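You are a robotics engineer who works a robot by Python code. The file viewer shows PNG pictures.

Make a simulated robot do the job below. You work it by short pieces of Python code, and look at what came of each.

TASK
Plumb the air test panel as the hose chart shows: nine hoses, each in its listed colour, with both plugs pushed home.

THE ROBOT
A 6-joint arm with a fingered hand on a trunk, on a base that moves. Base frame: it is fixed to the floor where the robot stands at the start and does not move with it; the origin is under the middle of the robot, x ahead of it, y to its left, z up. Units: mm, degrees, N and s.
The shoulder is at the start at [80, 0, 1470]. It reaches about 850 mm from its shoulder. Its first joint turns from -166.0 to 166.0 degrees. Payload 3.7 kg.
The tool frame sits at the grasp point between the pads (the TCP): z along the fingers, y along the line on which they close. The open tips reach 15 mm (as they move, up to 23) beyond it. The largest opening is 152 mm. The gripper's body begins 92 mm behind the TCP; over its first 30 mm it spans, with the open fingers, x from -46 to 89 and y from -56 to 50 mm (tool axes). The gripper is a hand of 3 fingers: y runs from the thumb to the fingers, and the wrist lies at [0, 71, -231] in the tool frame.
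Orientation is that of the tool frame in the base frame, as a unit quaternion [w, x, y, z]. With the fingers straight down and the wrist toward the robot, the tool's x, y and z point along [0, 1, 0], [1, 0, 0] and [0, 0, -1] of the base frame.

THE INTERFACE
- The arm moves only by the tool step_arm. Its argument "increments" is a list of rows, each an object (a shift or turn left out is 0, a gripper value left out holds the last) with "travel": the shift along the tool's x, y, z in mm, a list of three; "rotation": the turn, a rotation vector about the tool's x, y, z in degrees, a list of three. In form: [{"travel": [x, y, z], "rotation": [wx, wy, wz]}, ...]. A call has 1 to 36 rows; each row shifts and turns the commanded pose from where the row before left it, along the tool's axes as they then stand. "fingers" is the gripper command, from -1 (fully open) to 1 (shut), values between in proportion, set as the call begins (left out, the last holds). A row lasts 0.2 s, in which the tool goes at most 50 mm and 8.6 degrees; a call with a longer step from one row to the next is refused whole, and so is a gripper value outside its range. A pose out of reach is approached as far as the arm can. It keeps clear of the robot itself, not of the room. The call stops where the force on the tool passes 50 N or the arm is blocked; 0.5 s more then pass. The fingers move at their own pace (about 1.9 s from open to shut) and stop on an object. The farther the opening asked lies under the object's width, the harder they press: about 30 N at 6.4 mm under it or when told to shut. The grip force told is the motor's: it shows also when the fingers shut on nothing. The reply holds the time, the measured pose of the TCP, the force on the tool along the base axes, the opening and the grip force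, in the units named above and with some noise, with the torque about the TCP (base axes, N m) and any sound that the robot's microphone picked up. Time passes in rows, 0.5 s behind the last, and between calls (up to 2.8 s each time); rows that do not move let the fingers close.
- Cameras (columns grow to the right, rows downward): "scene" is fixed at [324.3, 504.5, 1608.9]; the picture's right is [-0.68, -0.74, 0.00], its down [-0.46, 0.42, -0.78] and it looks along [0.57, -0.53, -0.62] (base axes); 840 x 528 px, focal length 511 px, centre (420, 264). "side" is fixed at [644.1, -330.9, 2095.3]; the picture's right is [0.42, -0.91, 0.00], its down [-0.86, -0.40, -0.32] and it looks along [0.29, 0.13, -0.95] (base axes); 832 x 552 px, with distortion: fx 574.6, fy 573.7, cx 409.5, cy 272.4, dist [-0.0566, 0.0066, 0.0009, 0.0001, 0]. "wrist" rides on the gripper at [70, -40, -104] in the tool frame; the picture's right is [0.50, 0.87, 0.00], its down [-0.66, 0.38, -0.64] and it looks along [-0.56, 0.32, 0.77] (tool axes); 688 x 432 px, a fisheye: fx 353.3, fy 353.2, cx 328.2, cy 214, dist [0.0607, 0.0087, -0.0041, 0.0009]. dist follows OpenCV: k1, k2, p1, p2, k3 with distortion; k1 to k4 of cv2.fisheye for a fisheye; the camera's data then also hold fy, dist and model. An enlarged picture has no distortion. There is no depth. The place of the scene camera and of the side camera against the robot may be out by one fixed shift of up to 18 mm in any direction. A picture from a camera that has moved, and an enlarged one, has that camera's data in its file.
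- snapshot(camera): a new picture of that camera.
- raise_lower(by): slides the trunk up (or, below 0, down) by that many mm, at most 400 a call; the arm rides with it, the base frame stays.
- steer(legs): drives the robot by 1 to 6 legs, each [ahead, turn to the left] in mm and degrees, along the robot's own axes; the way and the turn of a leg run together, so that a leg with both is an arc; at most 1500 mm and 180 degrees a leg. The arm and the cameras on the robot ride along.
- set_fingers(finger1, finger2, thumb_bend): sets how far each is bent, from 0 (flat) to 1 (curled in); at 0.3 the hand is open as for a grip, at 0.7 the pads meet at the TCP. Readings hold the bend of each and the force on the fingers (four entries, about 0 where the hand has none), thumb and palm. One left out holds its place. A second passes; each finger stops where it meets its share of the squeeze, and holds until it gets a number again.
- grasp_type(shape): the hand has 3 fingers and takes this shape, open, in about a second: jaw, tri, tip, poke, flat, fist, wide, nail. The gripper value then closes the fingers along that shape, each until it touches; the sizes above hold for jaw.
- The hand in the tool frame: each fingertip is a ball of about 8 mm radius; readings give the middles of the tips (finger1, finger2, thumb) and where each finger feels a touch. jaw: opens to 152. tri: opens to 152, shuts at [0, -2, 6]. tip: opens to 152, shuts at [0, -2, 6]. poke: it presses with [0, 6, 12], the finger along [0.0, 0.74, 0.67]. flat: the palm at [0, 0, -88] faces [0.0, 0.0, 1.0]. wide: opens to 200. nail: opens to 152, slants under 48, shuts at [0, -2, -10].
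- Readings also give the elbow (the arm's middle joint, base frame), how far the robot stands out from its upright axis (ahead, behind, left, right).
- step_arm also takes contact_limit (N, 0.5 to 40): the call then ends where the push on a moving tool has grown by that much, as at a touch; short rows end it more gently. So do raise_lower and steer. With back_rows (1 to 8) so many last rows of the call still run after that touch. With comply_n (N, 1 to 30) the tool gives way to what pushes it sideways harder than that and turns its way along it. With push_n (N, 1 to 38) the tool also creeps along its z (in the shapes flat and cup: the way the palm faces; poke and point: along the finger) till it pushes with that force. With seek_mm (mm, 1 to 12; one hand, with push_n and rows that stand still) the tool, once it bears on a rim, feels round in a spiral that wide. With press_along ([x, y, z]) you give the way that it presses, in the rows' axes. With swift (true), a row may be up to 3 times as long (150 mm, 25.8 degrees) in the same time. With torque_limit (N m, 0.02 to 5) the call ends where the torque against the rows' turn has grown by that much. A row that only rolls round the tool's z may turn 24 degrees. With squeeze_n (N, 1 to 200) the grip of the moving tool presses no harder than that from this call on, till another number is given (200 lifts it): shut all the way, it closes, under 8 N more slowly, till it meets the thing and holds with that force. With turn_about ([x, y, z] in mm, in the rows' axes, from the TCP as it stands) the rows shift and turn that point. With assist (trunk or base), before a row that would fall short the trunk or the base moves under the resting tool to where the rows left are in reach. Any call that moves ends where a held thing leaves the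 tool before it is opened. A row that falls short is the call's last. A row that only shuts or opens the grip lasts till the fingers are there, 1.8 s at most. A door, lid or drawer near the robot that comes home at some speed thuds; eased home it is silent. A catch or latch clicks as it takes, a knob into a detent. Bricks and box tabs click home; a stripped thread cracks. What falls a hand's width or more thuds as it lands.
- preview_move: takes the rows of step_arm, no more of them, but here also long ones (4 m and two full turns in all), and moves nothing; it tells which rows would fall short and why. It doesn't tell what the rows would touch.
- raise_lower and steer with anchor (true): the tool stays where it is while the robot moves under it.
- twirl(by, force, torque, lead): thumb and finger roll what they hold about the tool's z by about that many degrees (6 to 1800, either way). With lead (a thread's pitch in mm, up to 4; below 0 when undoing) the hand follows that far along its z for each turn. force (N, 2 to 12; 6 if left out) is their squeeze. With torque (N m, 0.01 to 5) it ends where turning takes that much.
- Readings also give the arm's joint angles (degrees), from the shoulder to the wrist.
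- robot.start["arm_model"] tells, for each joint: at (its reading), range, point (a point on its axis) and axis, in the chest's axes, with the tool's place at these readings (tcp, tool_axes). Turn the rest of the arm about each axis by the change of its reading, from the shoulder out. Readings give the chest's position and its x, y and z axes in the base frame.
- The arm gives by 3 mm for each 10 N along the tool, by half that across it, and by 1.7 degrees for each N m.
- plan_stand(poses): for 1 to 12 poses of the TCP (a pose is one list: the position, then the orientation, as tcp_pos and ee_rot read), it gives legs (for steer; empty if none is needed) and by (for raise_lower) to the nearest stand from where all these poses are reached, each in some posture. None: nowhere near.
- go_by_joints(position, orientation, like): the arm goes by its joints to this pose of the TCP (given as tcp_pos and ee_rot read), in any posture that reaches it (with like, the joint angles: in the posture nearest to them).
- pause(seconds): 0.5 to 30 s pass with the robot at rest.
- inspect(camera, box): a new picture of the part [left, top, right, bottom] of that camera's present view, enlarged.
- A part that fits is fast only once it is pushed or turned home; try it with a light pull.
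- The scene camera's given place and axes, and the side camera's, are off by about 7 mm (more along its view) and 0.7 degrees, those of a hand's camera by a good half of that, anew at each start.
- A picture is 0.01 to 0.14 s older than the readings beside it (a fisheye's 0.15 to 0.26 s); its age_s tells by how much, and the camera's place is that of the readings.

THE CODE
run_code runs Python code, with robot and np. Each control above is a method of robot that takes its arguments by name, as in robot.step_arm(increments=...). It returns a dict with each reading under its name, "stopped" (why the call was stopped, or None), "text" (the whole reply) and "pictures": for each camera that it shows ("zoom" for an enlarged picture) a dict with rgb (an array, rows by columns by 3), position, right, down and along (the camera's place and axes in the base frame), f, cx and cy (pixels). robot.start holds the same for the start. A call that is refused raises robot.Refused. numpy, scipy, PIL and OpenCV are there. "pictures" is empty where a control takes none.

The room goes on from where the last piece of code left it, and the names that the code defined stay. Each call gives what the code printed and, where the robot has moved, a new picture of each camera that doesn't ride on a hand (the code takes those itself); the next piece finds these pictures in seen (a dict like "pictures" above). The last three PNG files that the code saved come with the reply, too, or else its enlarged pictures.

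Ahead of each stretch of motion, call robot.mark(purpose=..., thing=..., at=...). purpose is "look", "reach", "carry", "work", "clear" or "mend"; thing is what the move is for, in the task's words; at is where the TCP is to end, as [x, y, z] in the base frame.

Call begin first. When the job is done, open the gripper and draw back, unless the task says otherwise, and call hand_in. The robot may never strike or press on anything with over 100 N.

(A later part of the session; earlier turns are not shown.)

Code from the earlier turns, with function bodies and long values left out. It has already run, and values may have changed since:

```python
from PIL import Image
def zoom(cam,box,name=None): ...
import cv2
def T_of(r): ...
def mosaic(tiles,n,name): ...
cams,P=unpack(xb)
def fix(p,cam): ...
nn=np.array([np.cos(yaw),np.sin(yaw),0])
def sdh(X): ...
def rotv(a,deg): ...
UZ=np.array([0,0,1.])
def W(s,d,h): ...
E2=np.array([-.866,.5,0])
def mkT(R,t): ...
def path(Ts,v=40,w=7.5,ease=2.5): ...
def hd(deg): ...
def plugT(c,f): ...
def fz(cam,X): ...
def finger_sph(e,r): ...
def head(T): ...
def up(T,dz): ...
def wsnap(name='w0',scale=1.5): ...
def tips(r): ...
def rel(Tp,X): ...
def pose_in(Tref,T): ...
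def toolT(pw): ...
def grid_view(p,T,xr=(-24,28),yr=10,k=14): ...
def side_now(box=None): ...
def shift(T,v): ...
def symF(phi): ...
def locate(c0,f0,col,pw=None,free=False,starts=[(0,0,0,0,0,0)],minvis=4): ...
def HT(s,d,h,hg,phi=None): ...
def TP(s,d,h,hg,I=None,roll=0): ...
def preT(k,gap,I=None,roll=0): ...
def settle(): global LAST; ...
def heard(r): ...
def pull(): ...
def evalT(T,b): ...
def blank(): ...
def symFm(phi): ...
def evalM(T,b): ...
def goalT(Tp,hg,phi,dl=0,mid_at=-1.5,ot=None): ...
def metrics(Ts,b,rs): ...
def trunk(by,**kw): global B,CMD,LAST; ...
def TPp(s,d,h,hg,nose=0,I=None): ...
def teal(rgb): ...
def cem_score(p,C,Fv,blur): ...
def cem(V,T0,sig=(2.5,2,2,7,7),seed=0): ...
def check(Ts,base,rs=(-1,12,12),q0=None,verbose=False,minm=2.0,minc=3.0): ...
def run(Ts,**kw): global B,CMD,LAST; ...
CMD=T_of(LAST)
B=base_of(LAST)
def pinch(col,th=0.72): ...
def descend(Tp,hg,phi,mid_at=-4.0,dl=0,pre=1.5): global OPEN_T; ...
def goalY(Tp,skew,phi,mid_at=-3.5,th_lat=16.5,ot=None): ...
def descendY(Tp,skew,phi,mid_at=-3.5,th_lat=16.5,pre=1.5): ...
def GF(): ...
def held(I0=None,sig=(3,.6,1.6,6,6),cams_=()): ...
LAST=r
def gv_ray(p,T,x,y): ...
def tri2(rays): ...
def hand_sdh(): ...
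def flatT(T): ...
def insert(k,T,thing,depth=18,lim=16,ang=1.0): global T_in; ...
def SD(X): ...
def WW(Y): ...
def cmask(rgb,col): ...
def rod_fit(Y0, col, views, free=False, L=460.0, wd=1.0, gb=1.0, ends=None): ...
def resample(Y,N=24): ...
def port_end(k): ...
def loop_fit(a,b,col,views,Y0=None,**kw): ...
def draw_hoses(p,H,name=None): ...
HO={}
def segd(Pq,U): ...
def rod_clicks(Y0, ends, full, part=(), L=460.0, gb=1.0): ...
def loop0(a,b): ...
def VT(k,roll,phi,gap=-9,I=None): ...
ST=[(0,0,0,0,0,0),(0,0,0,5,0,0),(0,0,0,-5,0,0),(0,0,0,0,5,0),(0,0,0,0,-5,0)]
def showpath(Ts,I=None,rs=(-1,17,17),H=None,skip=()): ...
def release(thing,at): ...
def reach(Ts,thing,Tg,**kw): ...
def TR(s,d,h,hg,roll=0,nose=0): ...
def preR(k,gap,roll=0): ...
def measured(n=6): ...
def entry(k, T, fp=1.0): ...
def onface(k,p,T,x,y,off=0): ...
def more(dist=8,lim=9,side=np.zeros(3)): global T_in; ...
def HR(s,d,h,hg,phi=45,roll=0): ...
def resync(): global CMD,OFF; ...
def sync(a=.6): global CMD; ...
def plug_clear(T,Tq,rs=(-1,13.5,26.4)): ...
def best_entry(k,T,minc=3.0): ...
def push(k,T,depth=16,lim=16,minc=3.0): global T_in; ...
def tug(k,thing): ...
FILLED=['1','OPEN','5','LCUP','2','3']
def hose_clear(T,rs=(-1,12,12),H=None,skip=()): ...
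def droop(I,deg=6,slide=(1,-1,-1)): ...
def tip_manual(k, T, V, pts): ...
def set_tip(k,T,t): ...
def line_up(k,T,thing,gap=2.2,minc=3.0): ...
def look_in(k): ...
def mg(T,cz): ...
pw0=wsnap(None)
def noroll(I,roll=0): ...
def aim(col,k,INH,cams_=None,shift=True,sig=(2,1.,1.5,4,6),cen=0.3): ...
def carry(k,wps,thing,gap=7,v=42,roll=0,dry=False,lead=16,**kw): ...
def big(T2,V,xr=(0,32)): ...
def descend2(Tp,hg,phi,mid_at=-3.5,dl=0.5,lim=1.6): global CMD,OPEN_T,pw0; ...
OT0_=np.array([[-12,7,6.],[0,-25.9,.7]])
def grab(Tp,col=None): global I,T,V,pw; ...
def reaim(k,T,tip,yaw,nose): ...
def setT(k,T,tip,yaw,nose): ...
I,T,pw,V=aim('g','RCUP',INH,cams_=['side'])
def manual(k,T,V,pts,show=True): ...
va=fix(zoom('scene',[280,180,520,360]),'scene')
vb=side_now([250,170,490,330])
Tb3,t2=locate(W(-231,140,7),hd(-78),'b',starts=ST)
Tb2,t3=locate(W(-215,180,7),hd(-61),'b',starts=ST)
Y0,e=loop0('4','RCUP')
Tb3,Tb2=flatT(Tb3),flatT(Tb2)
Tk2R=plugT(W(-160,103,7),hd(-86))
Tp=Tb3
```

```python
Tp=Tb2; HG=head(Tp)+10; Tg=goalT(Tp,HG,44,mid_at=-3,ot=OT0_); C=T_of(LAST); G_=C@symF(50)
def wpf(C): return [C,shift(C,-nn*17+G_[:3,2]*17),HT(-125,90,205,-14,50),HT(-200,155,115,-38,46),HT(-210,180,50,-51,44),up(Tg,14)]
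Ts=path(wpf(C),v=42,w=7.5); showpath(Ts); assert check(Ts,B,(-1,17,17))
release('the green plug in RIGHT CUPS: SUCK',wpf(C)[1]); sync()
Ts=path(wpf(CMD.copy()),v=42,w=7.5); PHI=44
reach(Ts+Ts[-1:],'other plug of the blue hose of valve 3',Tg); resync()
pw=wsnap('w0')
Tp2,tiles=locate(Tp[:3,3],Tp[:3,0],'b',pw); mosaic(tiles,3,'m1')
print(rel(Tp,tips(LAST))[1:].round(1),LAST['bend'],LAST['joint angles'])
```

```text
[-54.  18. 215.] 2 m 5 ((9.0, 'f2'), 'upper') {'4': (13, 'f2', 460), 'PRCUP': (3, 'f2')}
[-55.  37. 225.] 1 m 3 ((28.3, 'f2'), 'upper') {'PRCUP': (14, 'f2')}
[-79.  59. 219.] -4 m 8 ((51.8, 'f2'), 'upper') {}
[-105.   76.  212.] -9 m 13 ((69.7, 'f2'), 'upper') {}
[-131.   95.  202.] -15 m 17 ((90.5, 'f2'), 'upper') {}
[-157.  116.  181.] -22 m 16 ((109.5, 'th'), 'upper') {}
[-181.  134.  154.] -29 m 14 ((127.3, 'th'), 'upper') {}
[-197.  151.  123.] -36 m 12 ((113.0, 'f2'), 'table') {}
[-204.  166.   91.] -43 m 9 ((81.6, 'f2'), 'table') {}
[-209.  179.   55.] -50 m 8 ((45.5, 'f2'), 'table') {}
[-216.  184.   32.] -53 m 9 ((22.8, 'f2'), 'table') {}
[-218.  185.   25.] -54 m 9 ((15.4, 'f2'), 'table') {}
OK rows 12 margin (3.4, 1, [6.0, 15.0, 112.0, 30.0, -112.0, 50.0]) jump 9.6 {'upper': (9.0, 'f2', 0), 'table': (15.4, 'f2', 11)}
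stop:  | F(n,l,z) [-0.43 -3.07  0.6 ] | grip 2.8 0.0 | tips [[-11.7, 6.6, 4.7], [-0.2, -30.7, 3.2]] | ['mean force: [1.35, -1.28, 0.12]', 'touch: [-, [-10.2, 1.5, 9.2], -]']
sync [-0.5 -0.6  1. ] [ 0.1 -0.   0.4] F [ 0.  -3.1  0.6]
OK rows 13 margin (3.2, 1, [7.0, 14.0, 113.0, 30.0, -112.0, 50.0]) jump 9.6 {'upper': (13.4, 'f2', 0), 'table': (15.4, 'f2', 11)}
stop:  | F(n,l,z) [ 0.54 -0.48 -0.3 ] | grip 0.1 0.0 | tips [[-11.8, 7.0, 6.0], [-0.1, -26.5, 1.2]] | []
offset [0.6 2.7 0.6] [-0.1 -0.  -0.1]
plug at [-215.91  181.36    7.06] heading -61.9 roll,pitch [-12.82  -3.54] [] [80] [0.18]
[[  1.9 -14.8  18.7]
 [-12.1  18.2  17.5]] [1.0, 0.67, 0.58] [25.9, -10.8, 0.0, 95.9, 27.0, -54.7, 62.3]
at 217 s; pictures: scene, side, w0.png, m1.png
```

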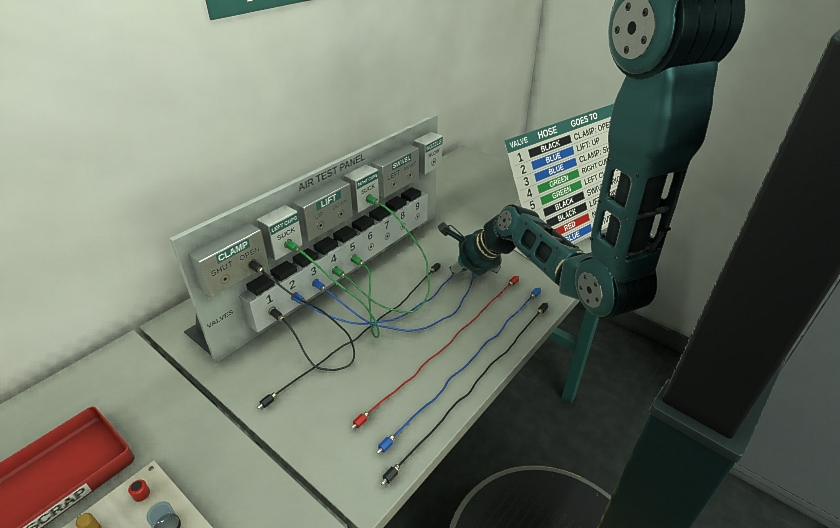

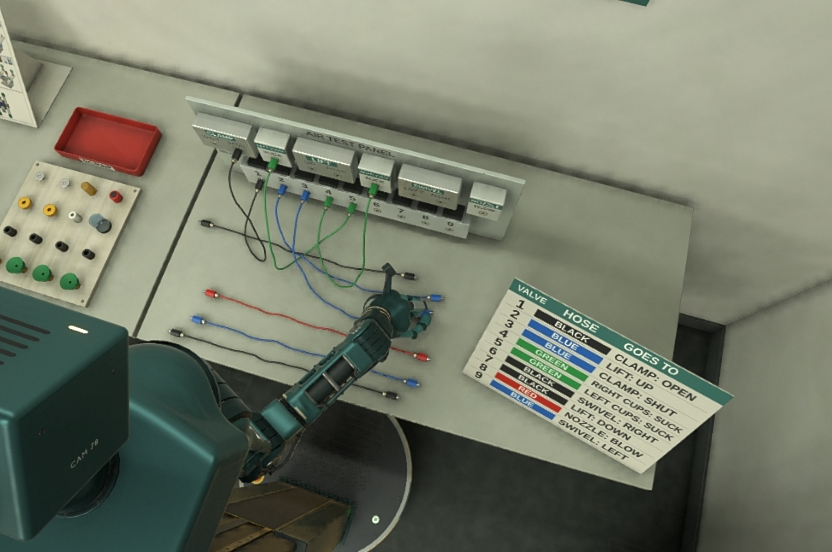

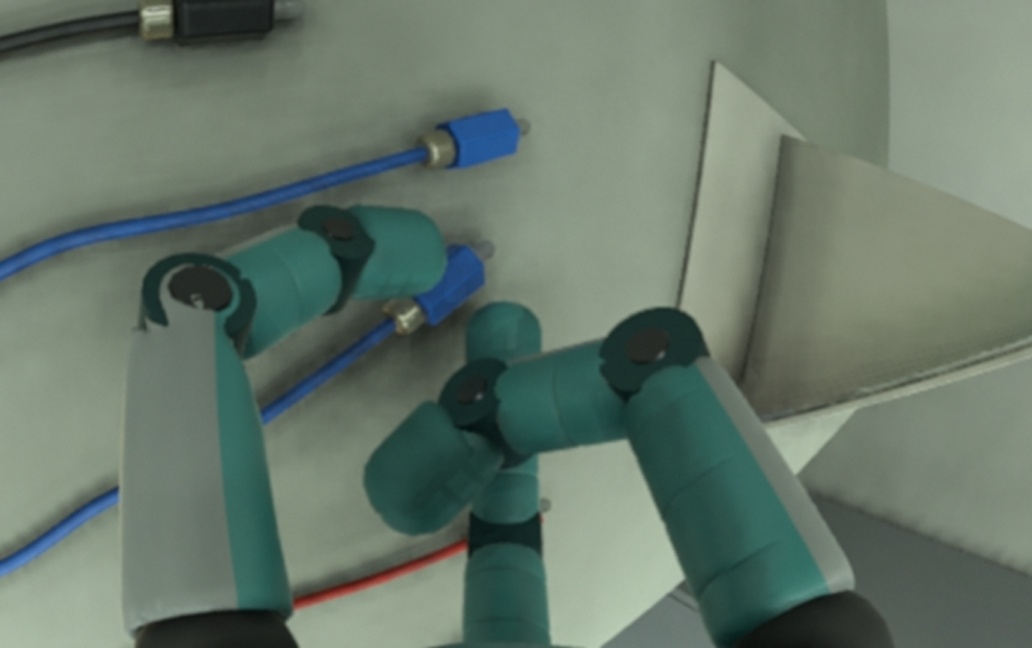

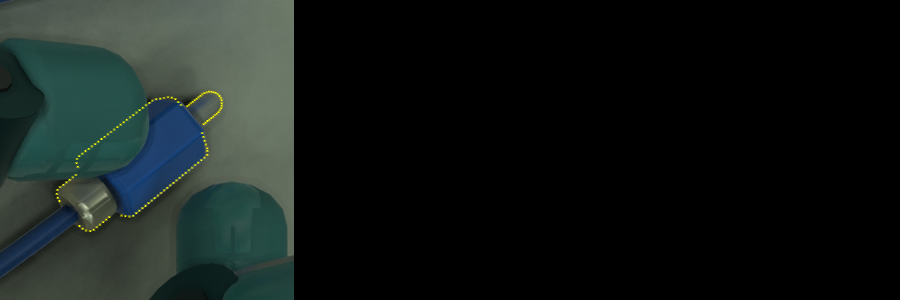

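```python
def blend(Tp,Tp2,a=.6): return plugT((Tp2[:3,3]*a+Tp[:3,3]*(1-a))*np.array([1,1,0])+UZ*W(0,0,7)[2],hd(head(Tp)*.7+head(Tp2)*.3))
def take(Tp,hg,phi,mid_at=-3.5,dl=.5):
    t=descend2(Tp,hg,phi,mid_at,dl)
    if LAST['stopped'] and abs(t[0,1]+t[1,1])<7 and t[0,2]<5.6: grab(Tp); return True
    Image.fromarray(pw0['rgb']).save('w0.png'); print('NOT CLOSED'); return False
Tp=blend(Tp,Tp2)
take(Tp,HG,PHI,mid_at=-3)
```

```text
OK rows 5 margin (10.1, 0, [27.0, -10.0, 94.0, 28.0, -55.0, 60.0]) jump 1.0 {'table': (2.3, 'th', 4)}
STOPPED stopped in row 8: the force on the tool changed by as much as was asked; the commanded pose now lies on the row's line, as far along as the tool got
stop: stopped in row 8: the force on the tool changed by as much a | F(n,l,z) [0.72 0.81 0.5 ] | grip 0.3 0.0 | tips [[-11.8, 7.0, 6.0], [0.1, -23.6, -0.6]] | []
tips at plug [[4.2, -17.6, 4.4], [-9.1, 13.2, 5.5]] [1.0, 0.67, 0.58]
stop:  | F(n,l,z) [0.21 0.78 4.4 ] | grip 22.7 22.7 | tips [[-11.3, 6.2, 5.1], [-0.3, -11.9, 3.4]] | ['mean force: [-0.03, 0.69, 2.8]', 'touch: [-, [-10.3, 2.3, 8.2], [-3.0, -9.0, 8.5]]']
[1.0, 0.68, 0.68] [[  2.7 -15.7   6.8]
 [ -1.6   5.1   8.4]]
held [17.6] pos [ 3.37  1.14 -5.53] yaw -4.7 pitch(nose down) -3.5 roll -3.9 | tips [[-2.0, -12.4, 4.8], [-3.8, 8.8, 6.4]] | at [-220.76  183.72   11.02] -56.5
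at 220 s; pictures: scene, side, m1.png
```

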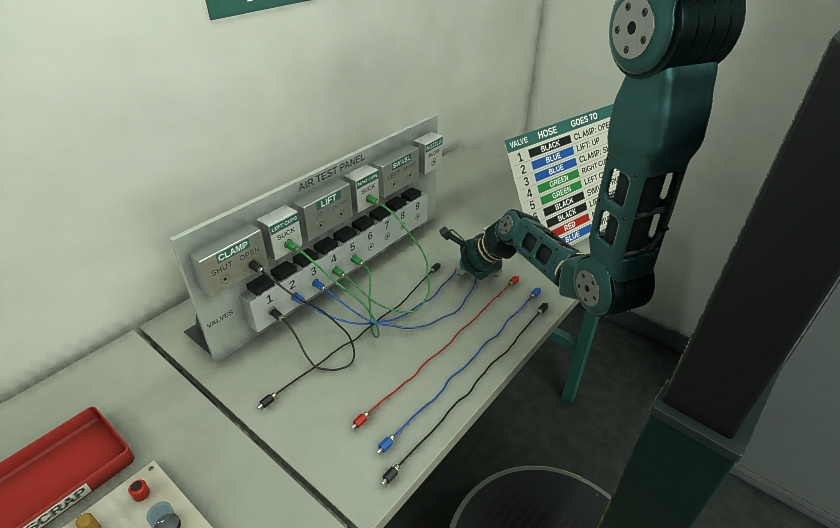

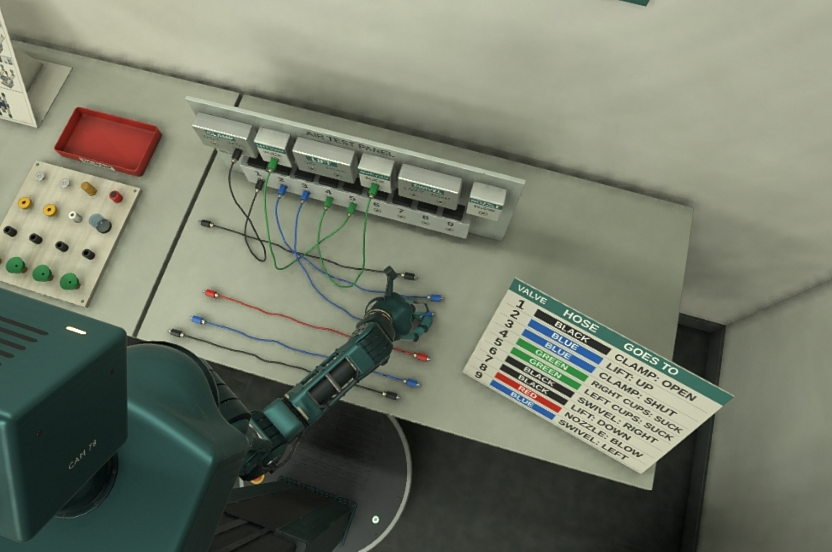

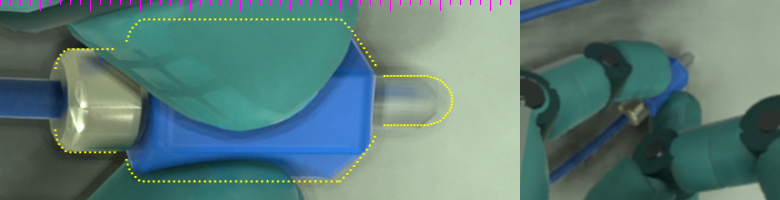

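```python
INH=droop(I,4,(1,-.7,-1)); HO3=HO.pop('3')
wps=[shift(CMD,UZ*18),TR(-175,175,110,-42),TR(-50,150,195,-15,0,4),TR(130,125,215,2,0,4),TR(265,95,208,4,0,2)]
Ts=carry('SHUT',wps,'',roll=0,dry=True)
```

```text
OK rows 19 margin (9.1, 9, [-4.0, -3.0, 132.0, 34.0, -106.0, 68.0]) jump 14.0 {'upper': (18.5, 'f1', 18), 'table': (12.1, 'f2', 0)}
[-223.  183.   15.] -57 m 9 ((12.1, 'f2'), 'table') {}
[-221.  182.   39.] -56 m 9 ((36.6, 'f2'), 'table') {}
[-204.  180.   74.] -51 m 9 ((71.9, 'f2'), 'table') {}
[-182.  176.  102.] -44 m 11 ((99.8, 'f2'), 'table') {}
[-155.  171.  132.] -37 m 12 ((129.2, 'f2'), 'table') {}
[-125.  164.  157.] -29 m 13 ((149.9, 'cam'), 'upper') {}
[-93. 157. 178.] -22 m 11 ((149.4, 'f1'), 'upper') {}
[-55. 151. 194.] -16 m 9 ((143.9, 'f1'), 'upper') {}
[-15. 145. 202.] -10 m 9 ((138.8, 'f1'), 'upper') {}
[ 26. 139. 208.] -6 m 9 ((133.8, 'f1'), 'upper') {}
[ 66. 134. 212.] -2 m 9 ((128.5, 'f2'), 'upper') {}
[107. 128. 215.] 1 m 11 ((122.3, 'f2'), 'upper') {}
[148. 122. 215.] 2 m 13 ((116.1, 'f2'), 'upper') {}
[188. 115. 214.] 3 m 16 ((108.7, 'f2'), 'upper') {}
[229. 106. 211.] 4 m 19 ((99.5, 'f2'), 'upper') {}
[267.  94. 208.] 4 m 22 ((86.1, 'f1'), 'upper') {}
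[289.  61. 202.] 1 m 27 ((50.6, 'f1'), 'upper') {}
[293.  36. 200.] 0 m 30 ((26.4, 'f1'), 'upper') {}
[293.  28. 200.] 0 m 30 ((18.5, 'f1'), 'upper') {}
[293.  12. 200.] 0 m 32 ((4.3, 'f1'), 'upper') {'POPEN': (12, 'f2')}
at 220 s; pictures: none.png
```

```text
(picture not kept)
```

```python
r=carry('SHUT',wps,'blue plug to CLAMP: SHUT',roll=0); resync()
I,T,pw,V=aim('b','SHUT',INH)
a=zoom('scene',[170,190,450,390]); Image.fromarray(a['rgb']).save('a.png')
```

```text
OK rows 19 margin (9.1, 9, [-4.0, -3.0, 132.0, 34.0, -106.0, 68.0]) jump 14.0 {'upper': (18.5, 'f1', 18), 'table': (12.1, 'f2', 0)}
stop:  | F(n,l,z) [-0.35  0.35 -0.4 ] | grip 20.0 20.1 | tips [[-12.4, 6.4, 5.2], [-0.1, -11.0, 4.3]] | ['touch: [-, [-9.5, 1.9, 8.7], [-5.2, -9.0, 9.9]]']
offset [-3.   1.2  2.8] [0.3 0.2 0.2]
 port off [-1.34 -0.16]; port off [ 0.01 -0.09]; port off [-0.34 -0.09];['side', 'scene']
   [19.4, 22.5, 13.4] to port: pos [-30.15   0.26   1.44] yaw -4.4 pitch(nose down) -0.0 TIP [-9.21 -1.35  1.46]
   [19.4, 22.5, 13.4] to port: pos [-30.2    0.29   1.49] yaw -4.4 pitch(nose down) -0.0 TIP [-9.26 -1.32  1.51]
 in pinch pos [ 5.27 -1.31 -7.1 ] yaw -5.0 pitch(nose down) -7.8
at 224 s; pictures: scene, side, m1.png, a.png
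```

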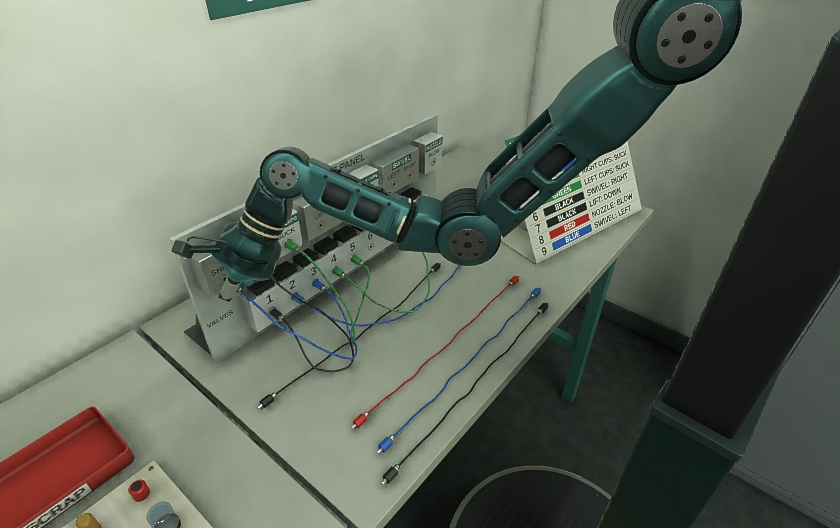

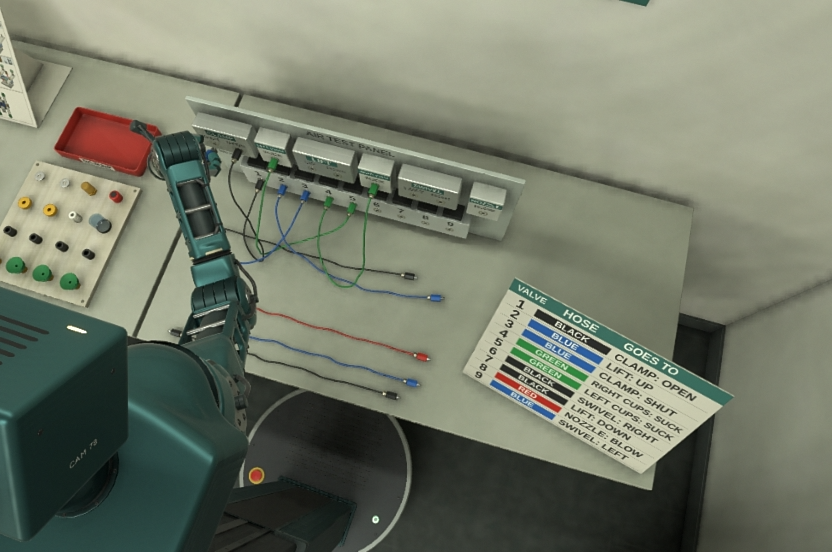

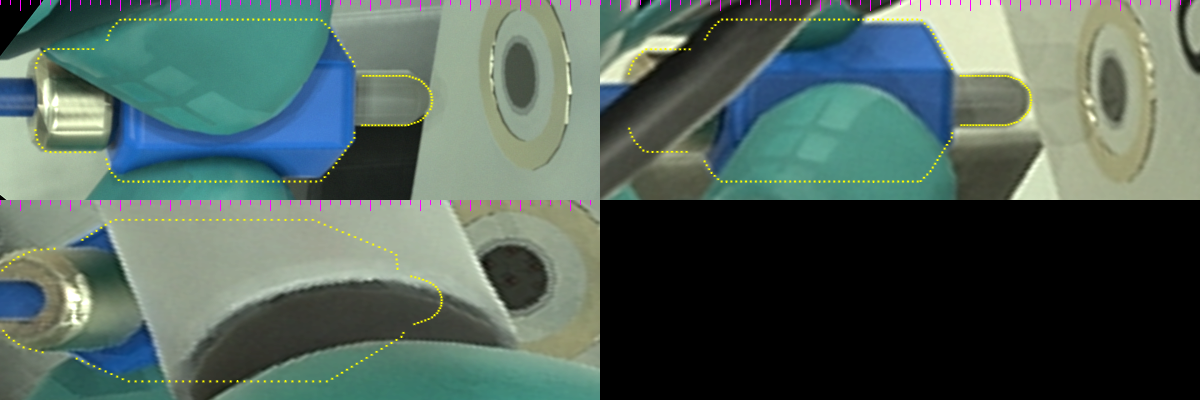

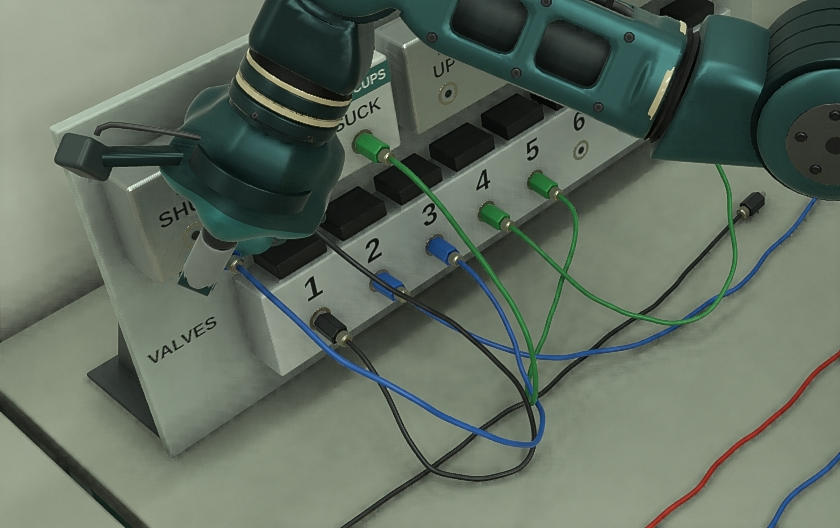

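```python
INH=I.copy()
line_up('SHUT',T,'the blue plug',gap=3)
I,T,pw,V=aim('b','SHUT',INH)
```

```text
pitch err 0.5 yaw err 4.4 side shift 0.0
fp 1 ((5.3, 'f1'), 'upper') margin 28.7 {}
stop:  | F(n,l,z) [ 0.04  0.3  -0.2 ] | grip 20.1 20.2 | tips [[-12.4, 6.4, 5.2], [-0.1, -11.0, 4.3]] | ['touch: [-, [-10.0, 1.0, 8.9], [-5.2, -8.6, 10.6]]']
 port off [-1.27 -0.62]; port off [-0.06 -0.09];['scene']
   [17.8, 15.1] to port: pos [-24.97   1.31   2.11] yaw 6.7 pitch(nose down) -11.9  TIP [-4.56  3.72  6.42]
   [17.5, 10.8] to port: pos [-23.98   0.16   0.96] yaw 3.4 pitch(nose down) -6.0  TIP [-3.13  1.4   3.17]
 in pinch pos [ 3.22  0.9  -4.72] yaw 3.1 pitch(nose down) -19.0
at 225 s; pictures: scene, side, m1.png
```

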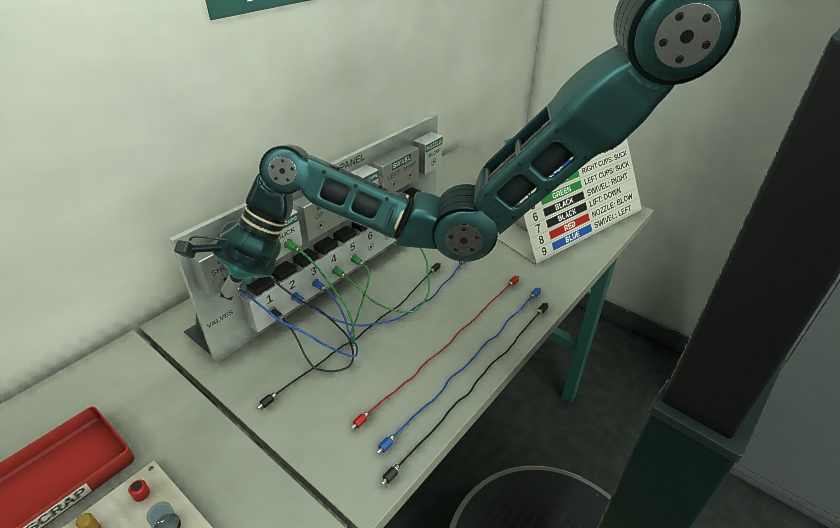

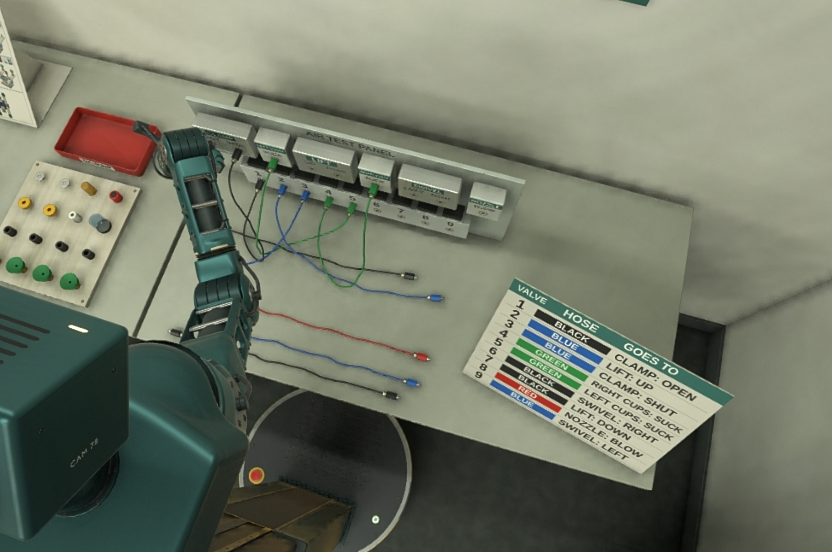

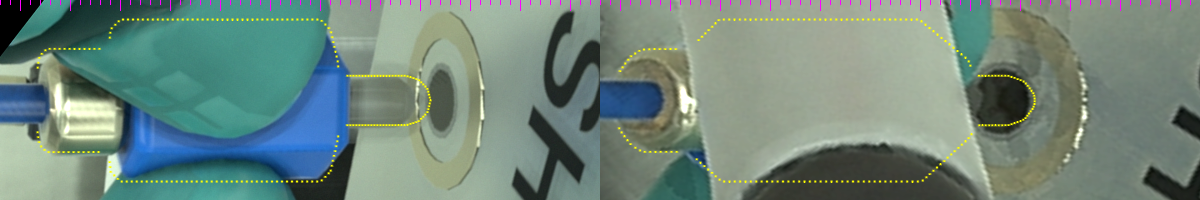

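```python
T2=T.copy(); T2[:3,:3]=(T_of(LAST)@INH)[:3,:3]; T2=set_tip('SHUT',T2,[-2.8,.2,.2])
V3=[V[0],fz('side',P['SHUT']),V[1]]
Image.fromarray(np.hstack([grid_view(p,T2,xr=(-22,32),yr=11,k=9) for p in V3])).save('m1.png')
```

```text
at 225 s; pictures: m1.png
```

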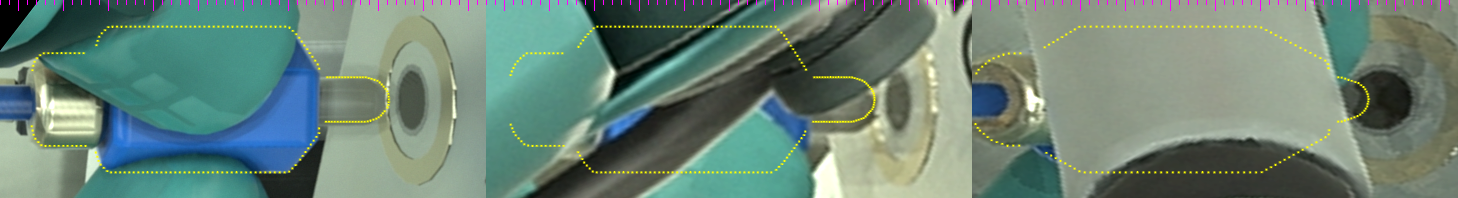

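```python
T2=set_tip('SHUT',T2,[-2.4,-.45,-.5]); big(T2,V3,xr=(2,34))
```

```text
at 225 s; pictures: m1.png
```

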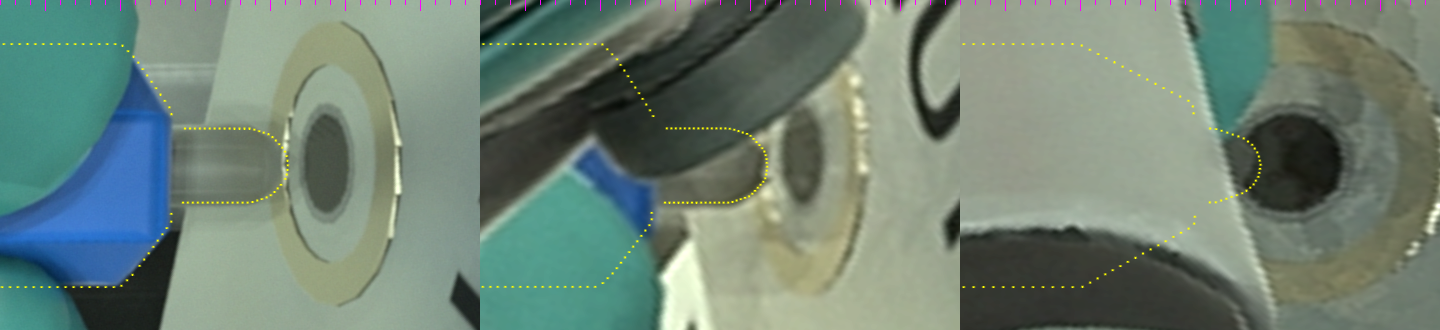

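```python
ok=push('SHUT',T2,depth=17,lim=19,minc=2); print(ok)
if ok: tug('SHUT','the blue plug')
look_in('SHUT')
```

```text
pitch err -0.0 yaw err 0.2 side shift 0.0
fp 1 ((3.7, 'f1'), 'upper') margin 29.2 {}
stop:  | F(n,l,z) [-13.04   0.63   0.5 ] | grip 18.8 19.4 | tips [[-12.4, 6.4, 5.2], [0.0, -10.3, 4.1]] | ['touch: [-, [-10.1, 1.1, 8.5], [-4.3, -8.2, 10.2]]', 'heard: snap']
f1 force 0.1 tip depth by TCP 9.5
True
pull 4.4 N, moved 0.6 []
holds True
at 229 s; pictures: scene, side, m1.png
```

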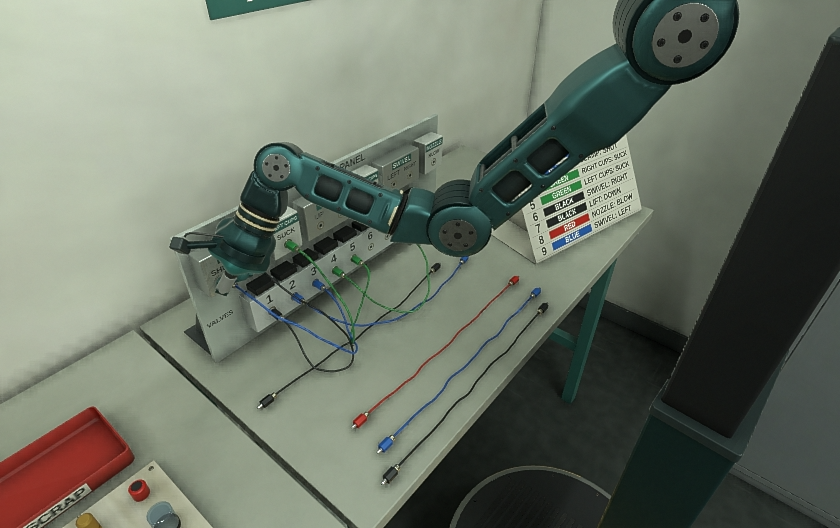

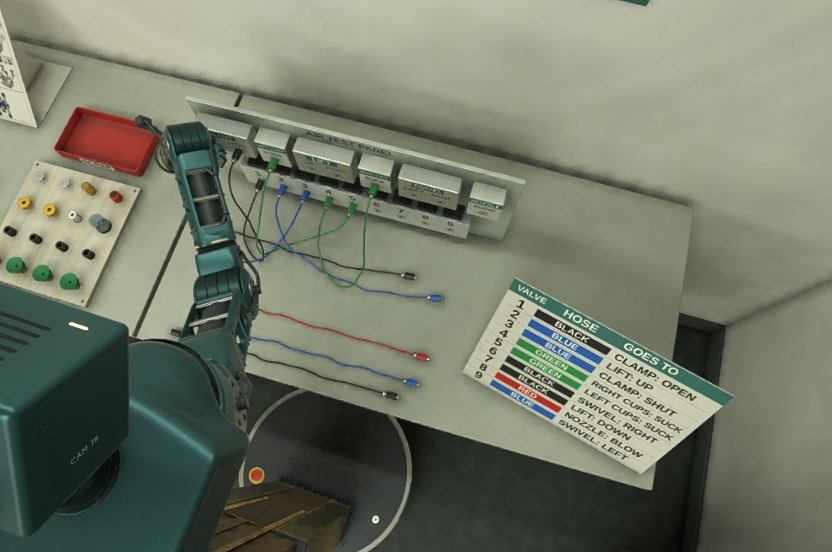

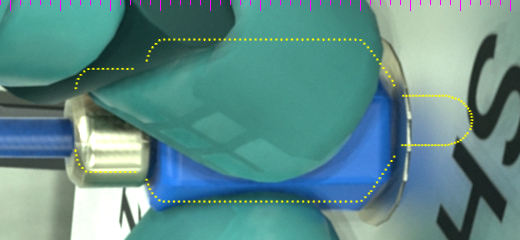

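```python
FILLED.append('SHUT')
Tp,t2=locate(W(-231,140,7),hd(-78),'b',starts=ST); Tp=flatT(Tp)
Tk2R,t3=locate(W(-160,103,7),hd(-85),'k',starts=ST); Tk2R=flatT(Tk2R); mosaic(t2+t3,4,'m1')
for hg in(-55,-62,-70,-78,-95):
    G=goalT(Tp,hg,47,mid_at=-3,ot=OT0_); print(hg,evalT(G,B),plug_clear(G,Tk2R),hose_clear(G,(-1,14,26))['4'])
HG=head(Tp)+13; Tg=goalT(Tp,HG,47,mid_at=-3,ot=OT0_); C=T_of(LAST); G_=C@symF(44)
def wpf(C): return [C,shift(C,-nn*17+G_[:3,2]*19),HT(215,85,238,0,46),HT(20,115,225,-15,50),HT(-150,135,170,-42,48),HT(-220,142,62,-61,47),up(Tg,14)]
Ts=path(wpf(C),v=45,w=7.5); showpath(Ts); print(check(Ts,B,(-1,17,17)))
```

```text
plug at [-230.1   139.74    6.89] heading -77.6 roll,pitch [5.12 0.64] ['side'] [103] [0.05]
plug at [-159.33  107.1     7.02] heading -84.9 roll,pitch [5.88 0.57] ['side', 'scene'] [106, 73] [0.09, 0.17]
-55 (16, (95.5, 'cam'), 'manif') (7.6, 'th') (49, 'palm', 300)
-62 (17, (86.1, 'cam'), 'manif') (2.6, 'th') (38, 'palm', 300)
-70 (18, (75.9, 'cam'), 'manif') (-0.1, 'th') (26, 'palm', 306)
-78 (20, (66.5, 'cam'), 'manif') (0.9, 'th') (17, 'palm', 306)
-95 (26, (50.3, 'cam'), 'manif') (10.1, 'th') (5, 'flange', 326)
[294.  20. 215.] 8 m 28 ((10.6, 'f2'), 'upper') {'PSHUT': (3, 'f2')}
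[290.  39. 230.] 7 m 24 ((29.7, 'f2'), 'upper') {}
[258.  67. 236.] 4 m 23 ((57.9, 'f2'), 'upper') {}
[219.  84. 238.] 0 m 24 ((76.0, 'f2'), 'upper') {}
[176.  92. 237.] -3 m 24 ((84.1, 'f2'), 'upper') {}
[133.  98. 235.] -6 m 22 ((91.7, 'f2'), 'upper') {}
[ 90. 105. 232.] -9 m 18 ((98.9, 'f2'), 'upper') {}
[ 48. 111. 228.] -12 m 16 ((106.0, 'f2'), 'upper') {}
[  5. 117. 223.] -17 m 14 ((112.4, 'th'), 'upper') {}
[-37. 122. 215.] -22 m 12 ((116.1, 'th'), 'upper') {}
[-78. 127. 203.] -29 m 11 ((119.0, 'th'), 'upper') {}
[-118.  132.  187.] -36 m 11 ((120.0, 'th'), 'upper') {}
[-154.  135.  167.] -43 m 11 ((109.8, 'cam'), 'upper') {}
[-182.  138.  135.] -50 m 12 ((98.4, 'cam'), 'upper') {}
[-204.  140.   98.] -56 m 13 ((88.3, 'f2'), 'table') {}
[-221.  142.   58.] -61 m 14 ((48.8, 'f2'), 'table') {}
[-230.  144.   34.] -64 m 16 ((24.1, 'f2'), 'table') {}
[-232.  144.   25.] -65 m 16 ((15.7, 'f2'), 'table') {}
OK rows 18 margin (11.7, 11, [10.0, -9.0, 127.0, 22.0, -82.0, 73.0]) jump 14.3 {'upper': (10.6, 'f2', 0), 'table': (15.7, 'f2', 17)}
True
at 229 s; pictures: m1.png
```

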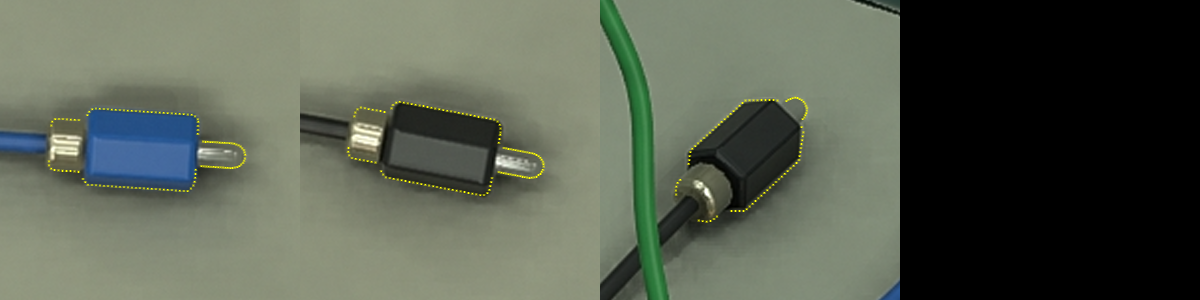

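```python
HG=-92; Tg=goalT(Tp,HG,45,mid_at=-3.5,ot=OT0_)
def wpf(C): return [C,shift(C,-nn*17+G_[:3,2]*19),HT(215,85,238,-4,46),HT(20,120,228,-32,50),HT(-160,140,175,-68,46),HT(-228,143,62,-88,45),up(Tg,14)]
Ts=path(wpf(C),v=45,w=7.5); showpath(Ts[8:]); assert check(Ts,B,(-1,17,17))
release('the blue plug in CLAMP: SHUT',wpf(C)[1]); sync()
Ts=path(wpf(CMD.copy()),v=45,w=7.5); PHI=45
reach(Ts+Ts[-1:],'other plug of the blue hose of valve 2',Tg); resync()
pw=wsnap(None)
Tp2,tiles=locate(Tp[:3,3],Tp[:3,0],'b',pw); mosaic(tiles+[cv2.resize(pw['rgb'],(478,300))],3,'m1')
print(rel(Tp,tips(LAST))[1:].round(1),LAST['bend'],LAST['joint angles'])
```

```text
[  7. 122. 227.] -34 m 15 ((111.2, 'th'), 'upper') {}
[-33. 127. 220.] -41 m 14 ((111.4, 'th'), 'upper') {}
[-71. 131. 212.] -48 m 14 ((110.8, 'th'), 'upper') {}
[-105.  135.  201.] -56 m 15 ((103.6, 'cam'), 'upper') {}
[-137.  138.  188.] -63 m 16 ((90.1, 'cam'), 'upper') {}
[-167.  141.  170.] -70 m 17 ((76.0, 'cam'), 'upper') {}
[-196.  142.  138.] -77 m 18 ((63.9, 'cam'), 'upper') {}
[-217.  143.  101.] -83 m 20 ((58.0, 'cam'), 'upper') {}
[-228.  143.   59.] -88 m 22 ((49.9, 'f2'), 'table') {}
[-229.  145.   34.] -91 m 23 ((24.1, 'f2'), 'table') {}
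[-229.  146.   25.] -92 m 24 ((15.5, 'f2'), 'table') {'4': (14, 'palm', 326)}
OK rows 19 margin (14.5, 10, [-10.0, -6.0, 130.0, 0.0, -81.0, 102.0]) jump 14.2 {'upper': (10.5, 'f2', 0), 'table': (15.5, 'f2', 18)}
stop:  | F(n,l,z) [ 1.19 -1.58  0.9 ] | grip 1.3 0.0 | tips [[-12.4, 6.4, 5.2], [-0.2, -30.2, 1.4]] | ['mean force: [1.69, -0.52, 0.42]', 'touch: [-, [-8.7, 1.6, 8.4], -]']
sync [-0.9  0.6  1.4] [ 0.1 -0.1 -0. ] F [ 1.4 -1.4  0.9]
OK rows 20 margin (14.5, 10, [-10.0, -6.0, 130.0, 0.0, -81.0, 102.0]) jump 13.9 {'upper': (15.0, 'f2', 0), 'table': (15.5, 'f2', 18)}
stop:  | F(n,l,z) [-0.47  0.98  0.6 ] | grip 0.0 0.0 | tips [[-10.7, 6.7, 6.1], [-0.2, -25.1, 1.0]] | []
offset [ 2.3 -0.5 -2.6] [0.2 0.4 0.4]
plug at [-227.7   140.05    7.25] heading -75.2 roll,pitch [12.87 -3.05] [] [88] [0.15]
[[ -1.9 -15.2  15.9]
 [ -2.1  18.6  14.5]] [1.0, 0.67, 0.58] [8.1, 4.5, 0.0, 78.5, -17.7, -46.8, 135.3]
at 234 s; pictures: scene, side, m1.png
```

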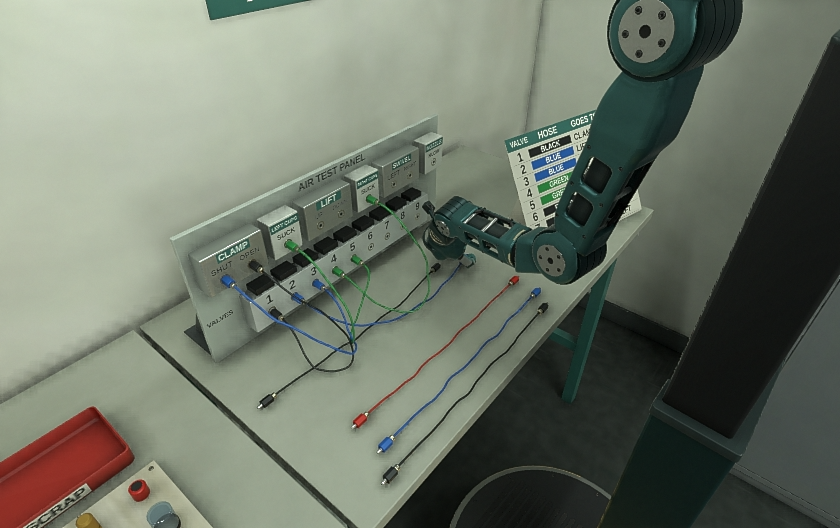

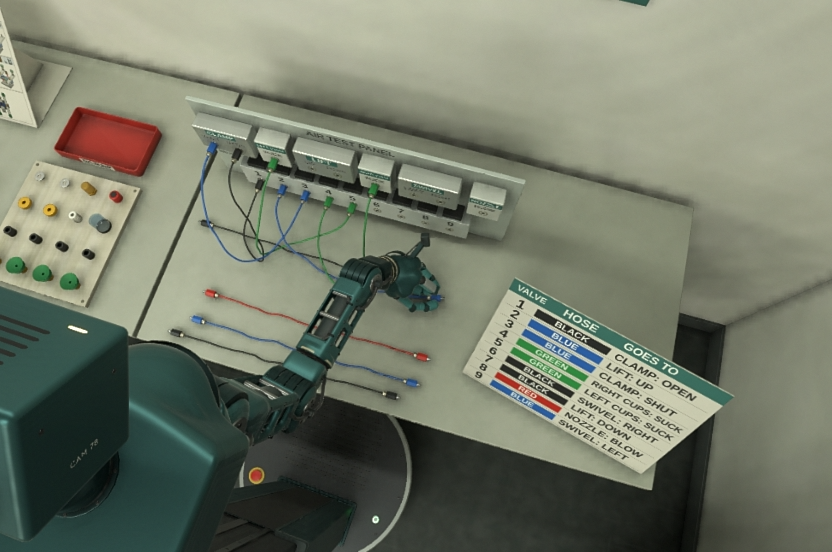

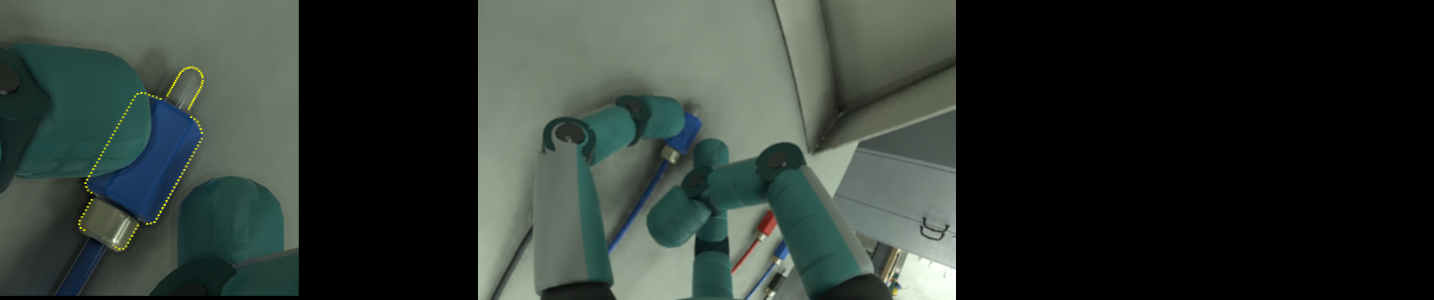

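```python
Tp=blend(Tp,Tp2)
take(Tp,HG,PHI,mid_at=-3.5)
```

```text
OK rows 5 margin (24.4, 0, [7.0, 4.0, 79.0, -19.0, -47.0, 137.0]) jump 1.1 {'table': (5.1, 'th', 4)}
STOPPED stopped in row 8: the force on the tool changed by as much as was asked; the commanded pose now lies on the row's line, as far along as the tool got
stop: stopped in row 8: the force on the tool changed by as much a | F(n,l,z) [ 0.91 -0.03  0.6 ] | grip 1.0 0.0 | tips [[-12.1, 7.2, 6.7], [-0.2, -25.0, -0.8]] | ['touch: [-, [-13.7, 2.6, 14.5], -]']
tips at plug [[-4.1, -17.9, 3.5], [-4.6, 17.2, 4.6]] [1.0, 0.67, 0.58]
stop:  | F(n,l,z) [ 1.19 -0.87  5.4 ] | grip 21.7 22.6 | tips [[-10.7, 6.1, 4.6], [0.3, -11.7, 4.7]] | ['mean force: [0.43, 0.24, 3.35]', 'touch: [-, [-9.8, 1.8, 7.2], [-5.6, -8.6, 8.6]]']
[1.0, 0.68, 0.68] [[ -5.3 -14.9   8.2]
 [  0.6   5.2   8.7]]
held [15.7] pos [ 1.52 -1.09 -7.54] yaw -10.1 pitch(nose down) 8.5 roll -2.5 | tips [[-1.0, -9.8, 7.1], [-4.6, 10.8, 7.4]] | at [-228.89  147.6     9.59] -102.9
at 237 s; pictures: scene, side, m1.png
```

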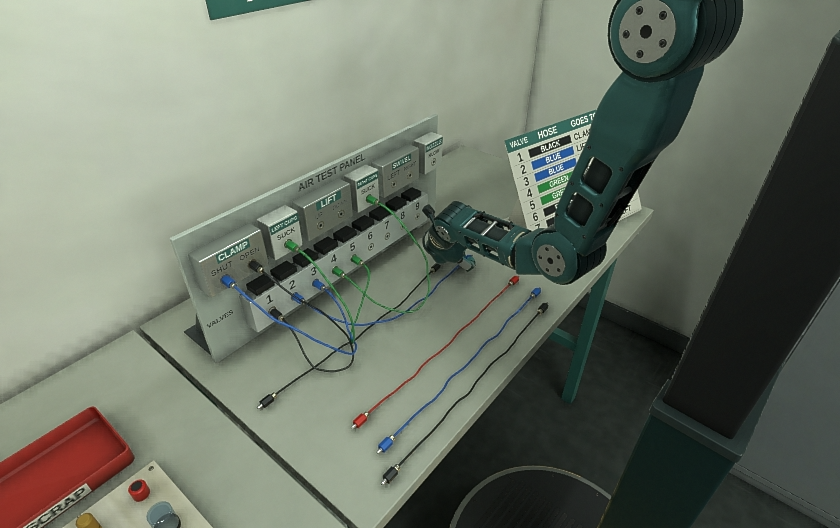

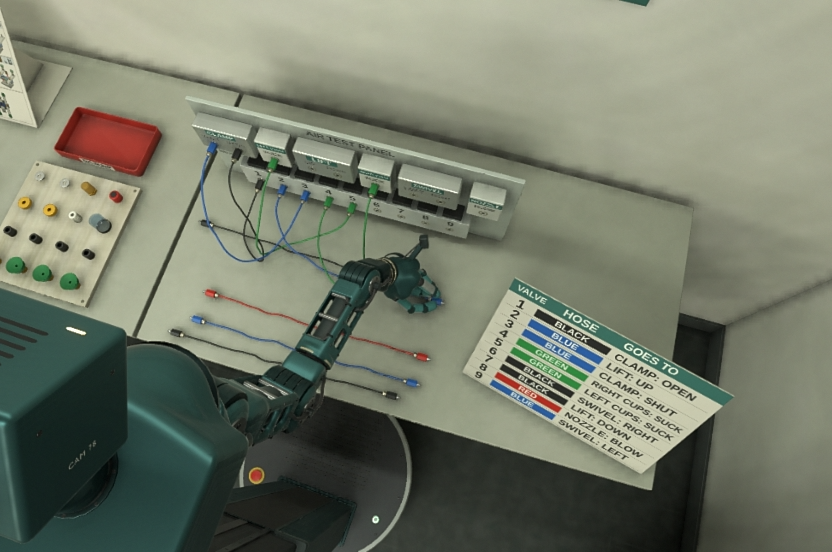

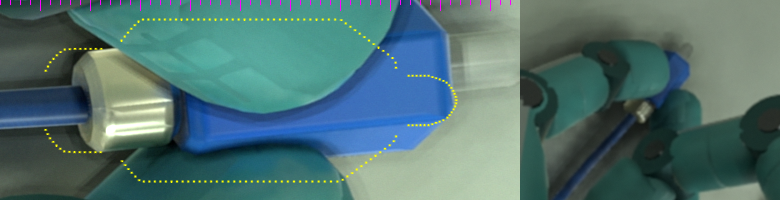

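```python
def refit(x=4.5,yaw=-2):
    global I,T
    Tt=toolT(pw); I0=noroll(GF()@mkT(rotv([0,0,1],yaw),[x,1,-6.8]))
    R_=[cem(V,Tt@I0,(1.5,.8,1.,4,2),s_) for s_ in(0,1,2)]; T,sc=max(R_,key=lambda a:sum(a[1])); I=np.linalg.inv(Tt)@T
    print('held',sc,pose_in(GF(),I),'| at',sdh(T[:3,3]),round(head(T),1)); Image.fromarray(grid_view(V[0],T,k=10)).save('m1.png')
refit(5.5,-1)
```

```text
held [14.8] pos [ 5.01  1.31 -6.66] yaw 2.1 pitch(nose down) 0.7 roll -1.0 | at [-232.5   145.4    10.51] -90.9
at 237 s; pictures: m1.png
```

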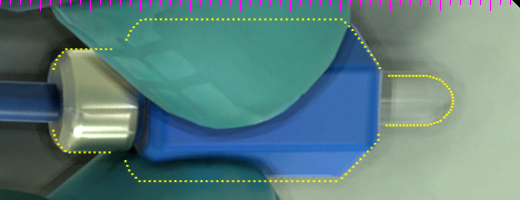

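```python
INH=droop(I,6,(.5,-.7,-.7)); HO.pop('2')
wps=[shift(CMD,UZ*17-nn*6),TR(-200,205,58,-76),TR(-125,190,150,-48,0,3),TR(-10,120,205,-14,0,4)]
Ts=carry('UP',wps,'',roll=0,dry=True)
```

```text
OK rows 17 margin (3.8, 7, [6.0, -17.0, 130.0, 15.0, -78.0, 87.0]) jump 12.3 {'upper': (23.8, 'f1', 16), 'table': (11.4, 'f2', 0)}
[-235.  148.   14.] -91 m 24 ((11.4, 'f2'), 'table') {'4': (12, 'palm', 320)}
[-231.  162.   32.] -90 m 20 ((29.8, 'f2'), 'table') {}
[-216.  191.   45.] -83 m 13 ((42.9, 'f2'), 'table') {}
[-200.  205.   58.] -76 m 8 ((56.4, 'f2'), 'table') {}
[-183.  202.   82.] -69 m 6 ((80.3, 'f2'), 'table') {}
[-164.  198.  108.] -61 m 5 ((106.4, 'f2'), 'table') {}
[-144.  194.  133.] -54 m 4 ((131.0, 'f2'), 'table') {}
[-122.  189.  152.] -47 m 3 ((150.3, 'f2'), 'table') {}
[-100.  181.  168.] -40 m 4 ((158.5, 'cam'), 'upper') {}
[-77. 168. 182.] -32 m 6 ((161.0, 'cam'), 'upper') {}
[-53. 152. 194.] -25 m 10 ((149.8, 'f1'), 'upper') {}
[-27. 132. 203.] -18 m 14 ((131.2, 'f1'), 'upper') {}
[  7. 109. 205.] -11 m 16 ((107.8, 'f1'), 'upper') {}
[ 41.  87. 203.] -5 m 15 ((84.0, 'f1'), 'upper') {}
[ 71.  60. 201.] -1 m 14 ((54.8, 'f1'), 'upper') {}
[ 78.  36. 200.] 0 m 15 ((31.7, 'f1'), 'upper') {}
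[ 77.  28. 200.] 0 m 16 ((23.8, 'f1'), 'upper') {}
[ 77.  12. 200.] 0 m 17 ((9.1, 'f1'), 'upper') {}
at 237 s; pictures: none.png
```

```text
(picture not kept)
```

```python
r=carry('UP',wps,'blue plug to LIFT: UP',roll=0); resync()
I,T,pw,V=aim('b','UP',INH)
a=zoom('scene',[200,190,480,390]); Image.fromarray(a['rgb']).save('a.png')
```

```text
OK rows 17 margin (3.8, 7, [6.0, -17.0, 130.0, 15.0, -78.0, 87.0]) jump 12.3 {'upper': (23.8, 'f1', 16), 'table': (11.4, 'f2', 0)}
stop:  | F(n,l,z) [-0.07 -0.5  -0.5 ] | grip 19.3 19.2 | tips [[-12.5, 7.0, 4.7], [-0.2, -10.1, 4.1]] | ['touch: [-, [-11.3, 1.6, 8.7], [-4.6, -9.5, 12.0]]']
offset [-0.1  1.   0.2] [ 0.   0.1 -0.4]
 port off [0.19 0.  ]; port off [0.13 0.01];['scene']
   [18.2, 13.4] to port: pos [-28.27  -0.3    1.38] yaw -7.8 pitch(nose down) -5.4 TIP [-7.55 -3.14  3.37]
   [18.3, 13.3] to port: pos [-28.23  -0.33   1.31] yaw -7.7 pitch(nose down) -5.7 TIP [-7.52 -3.12  3.4 ]
 in pinch pos [ 6.2   0.27 -8.19] yaw -3.1 pitch(nose down) -11.0
at 241 s; pictures: scene, side, m1.png, a.png
```

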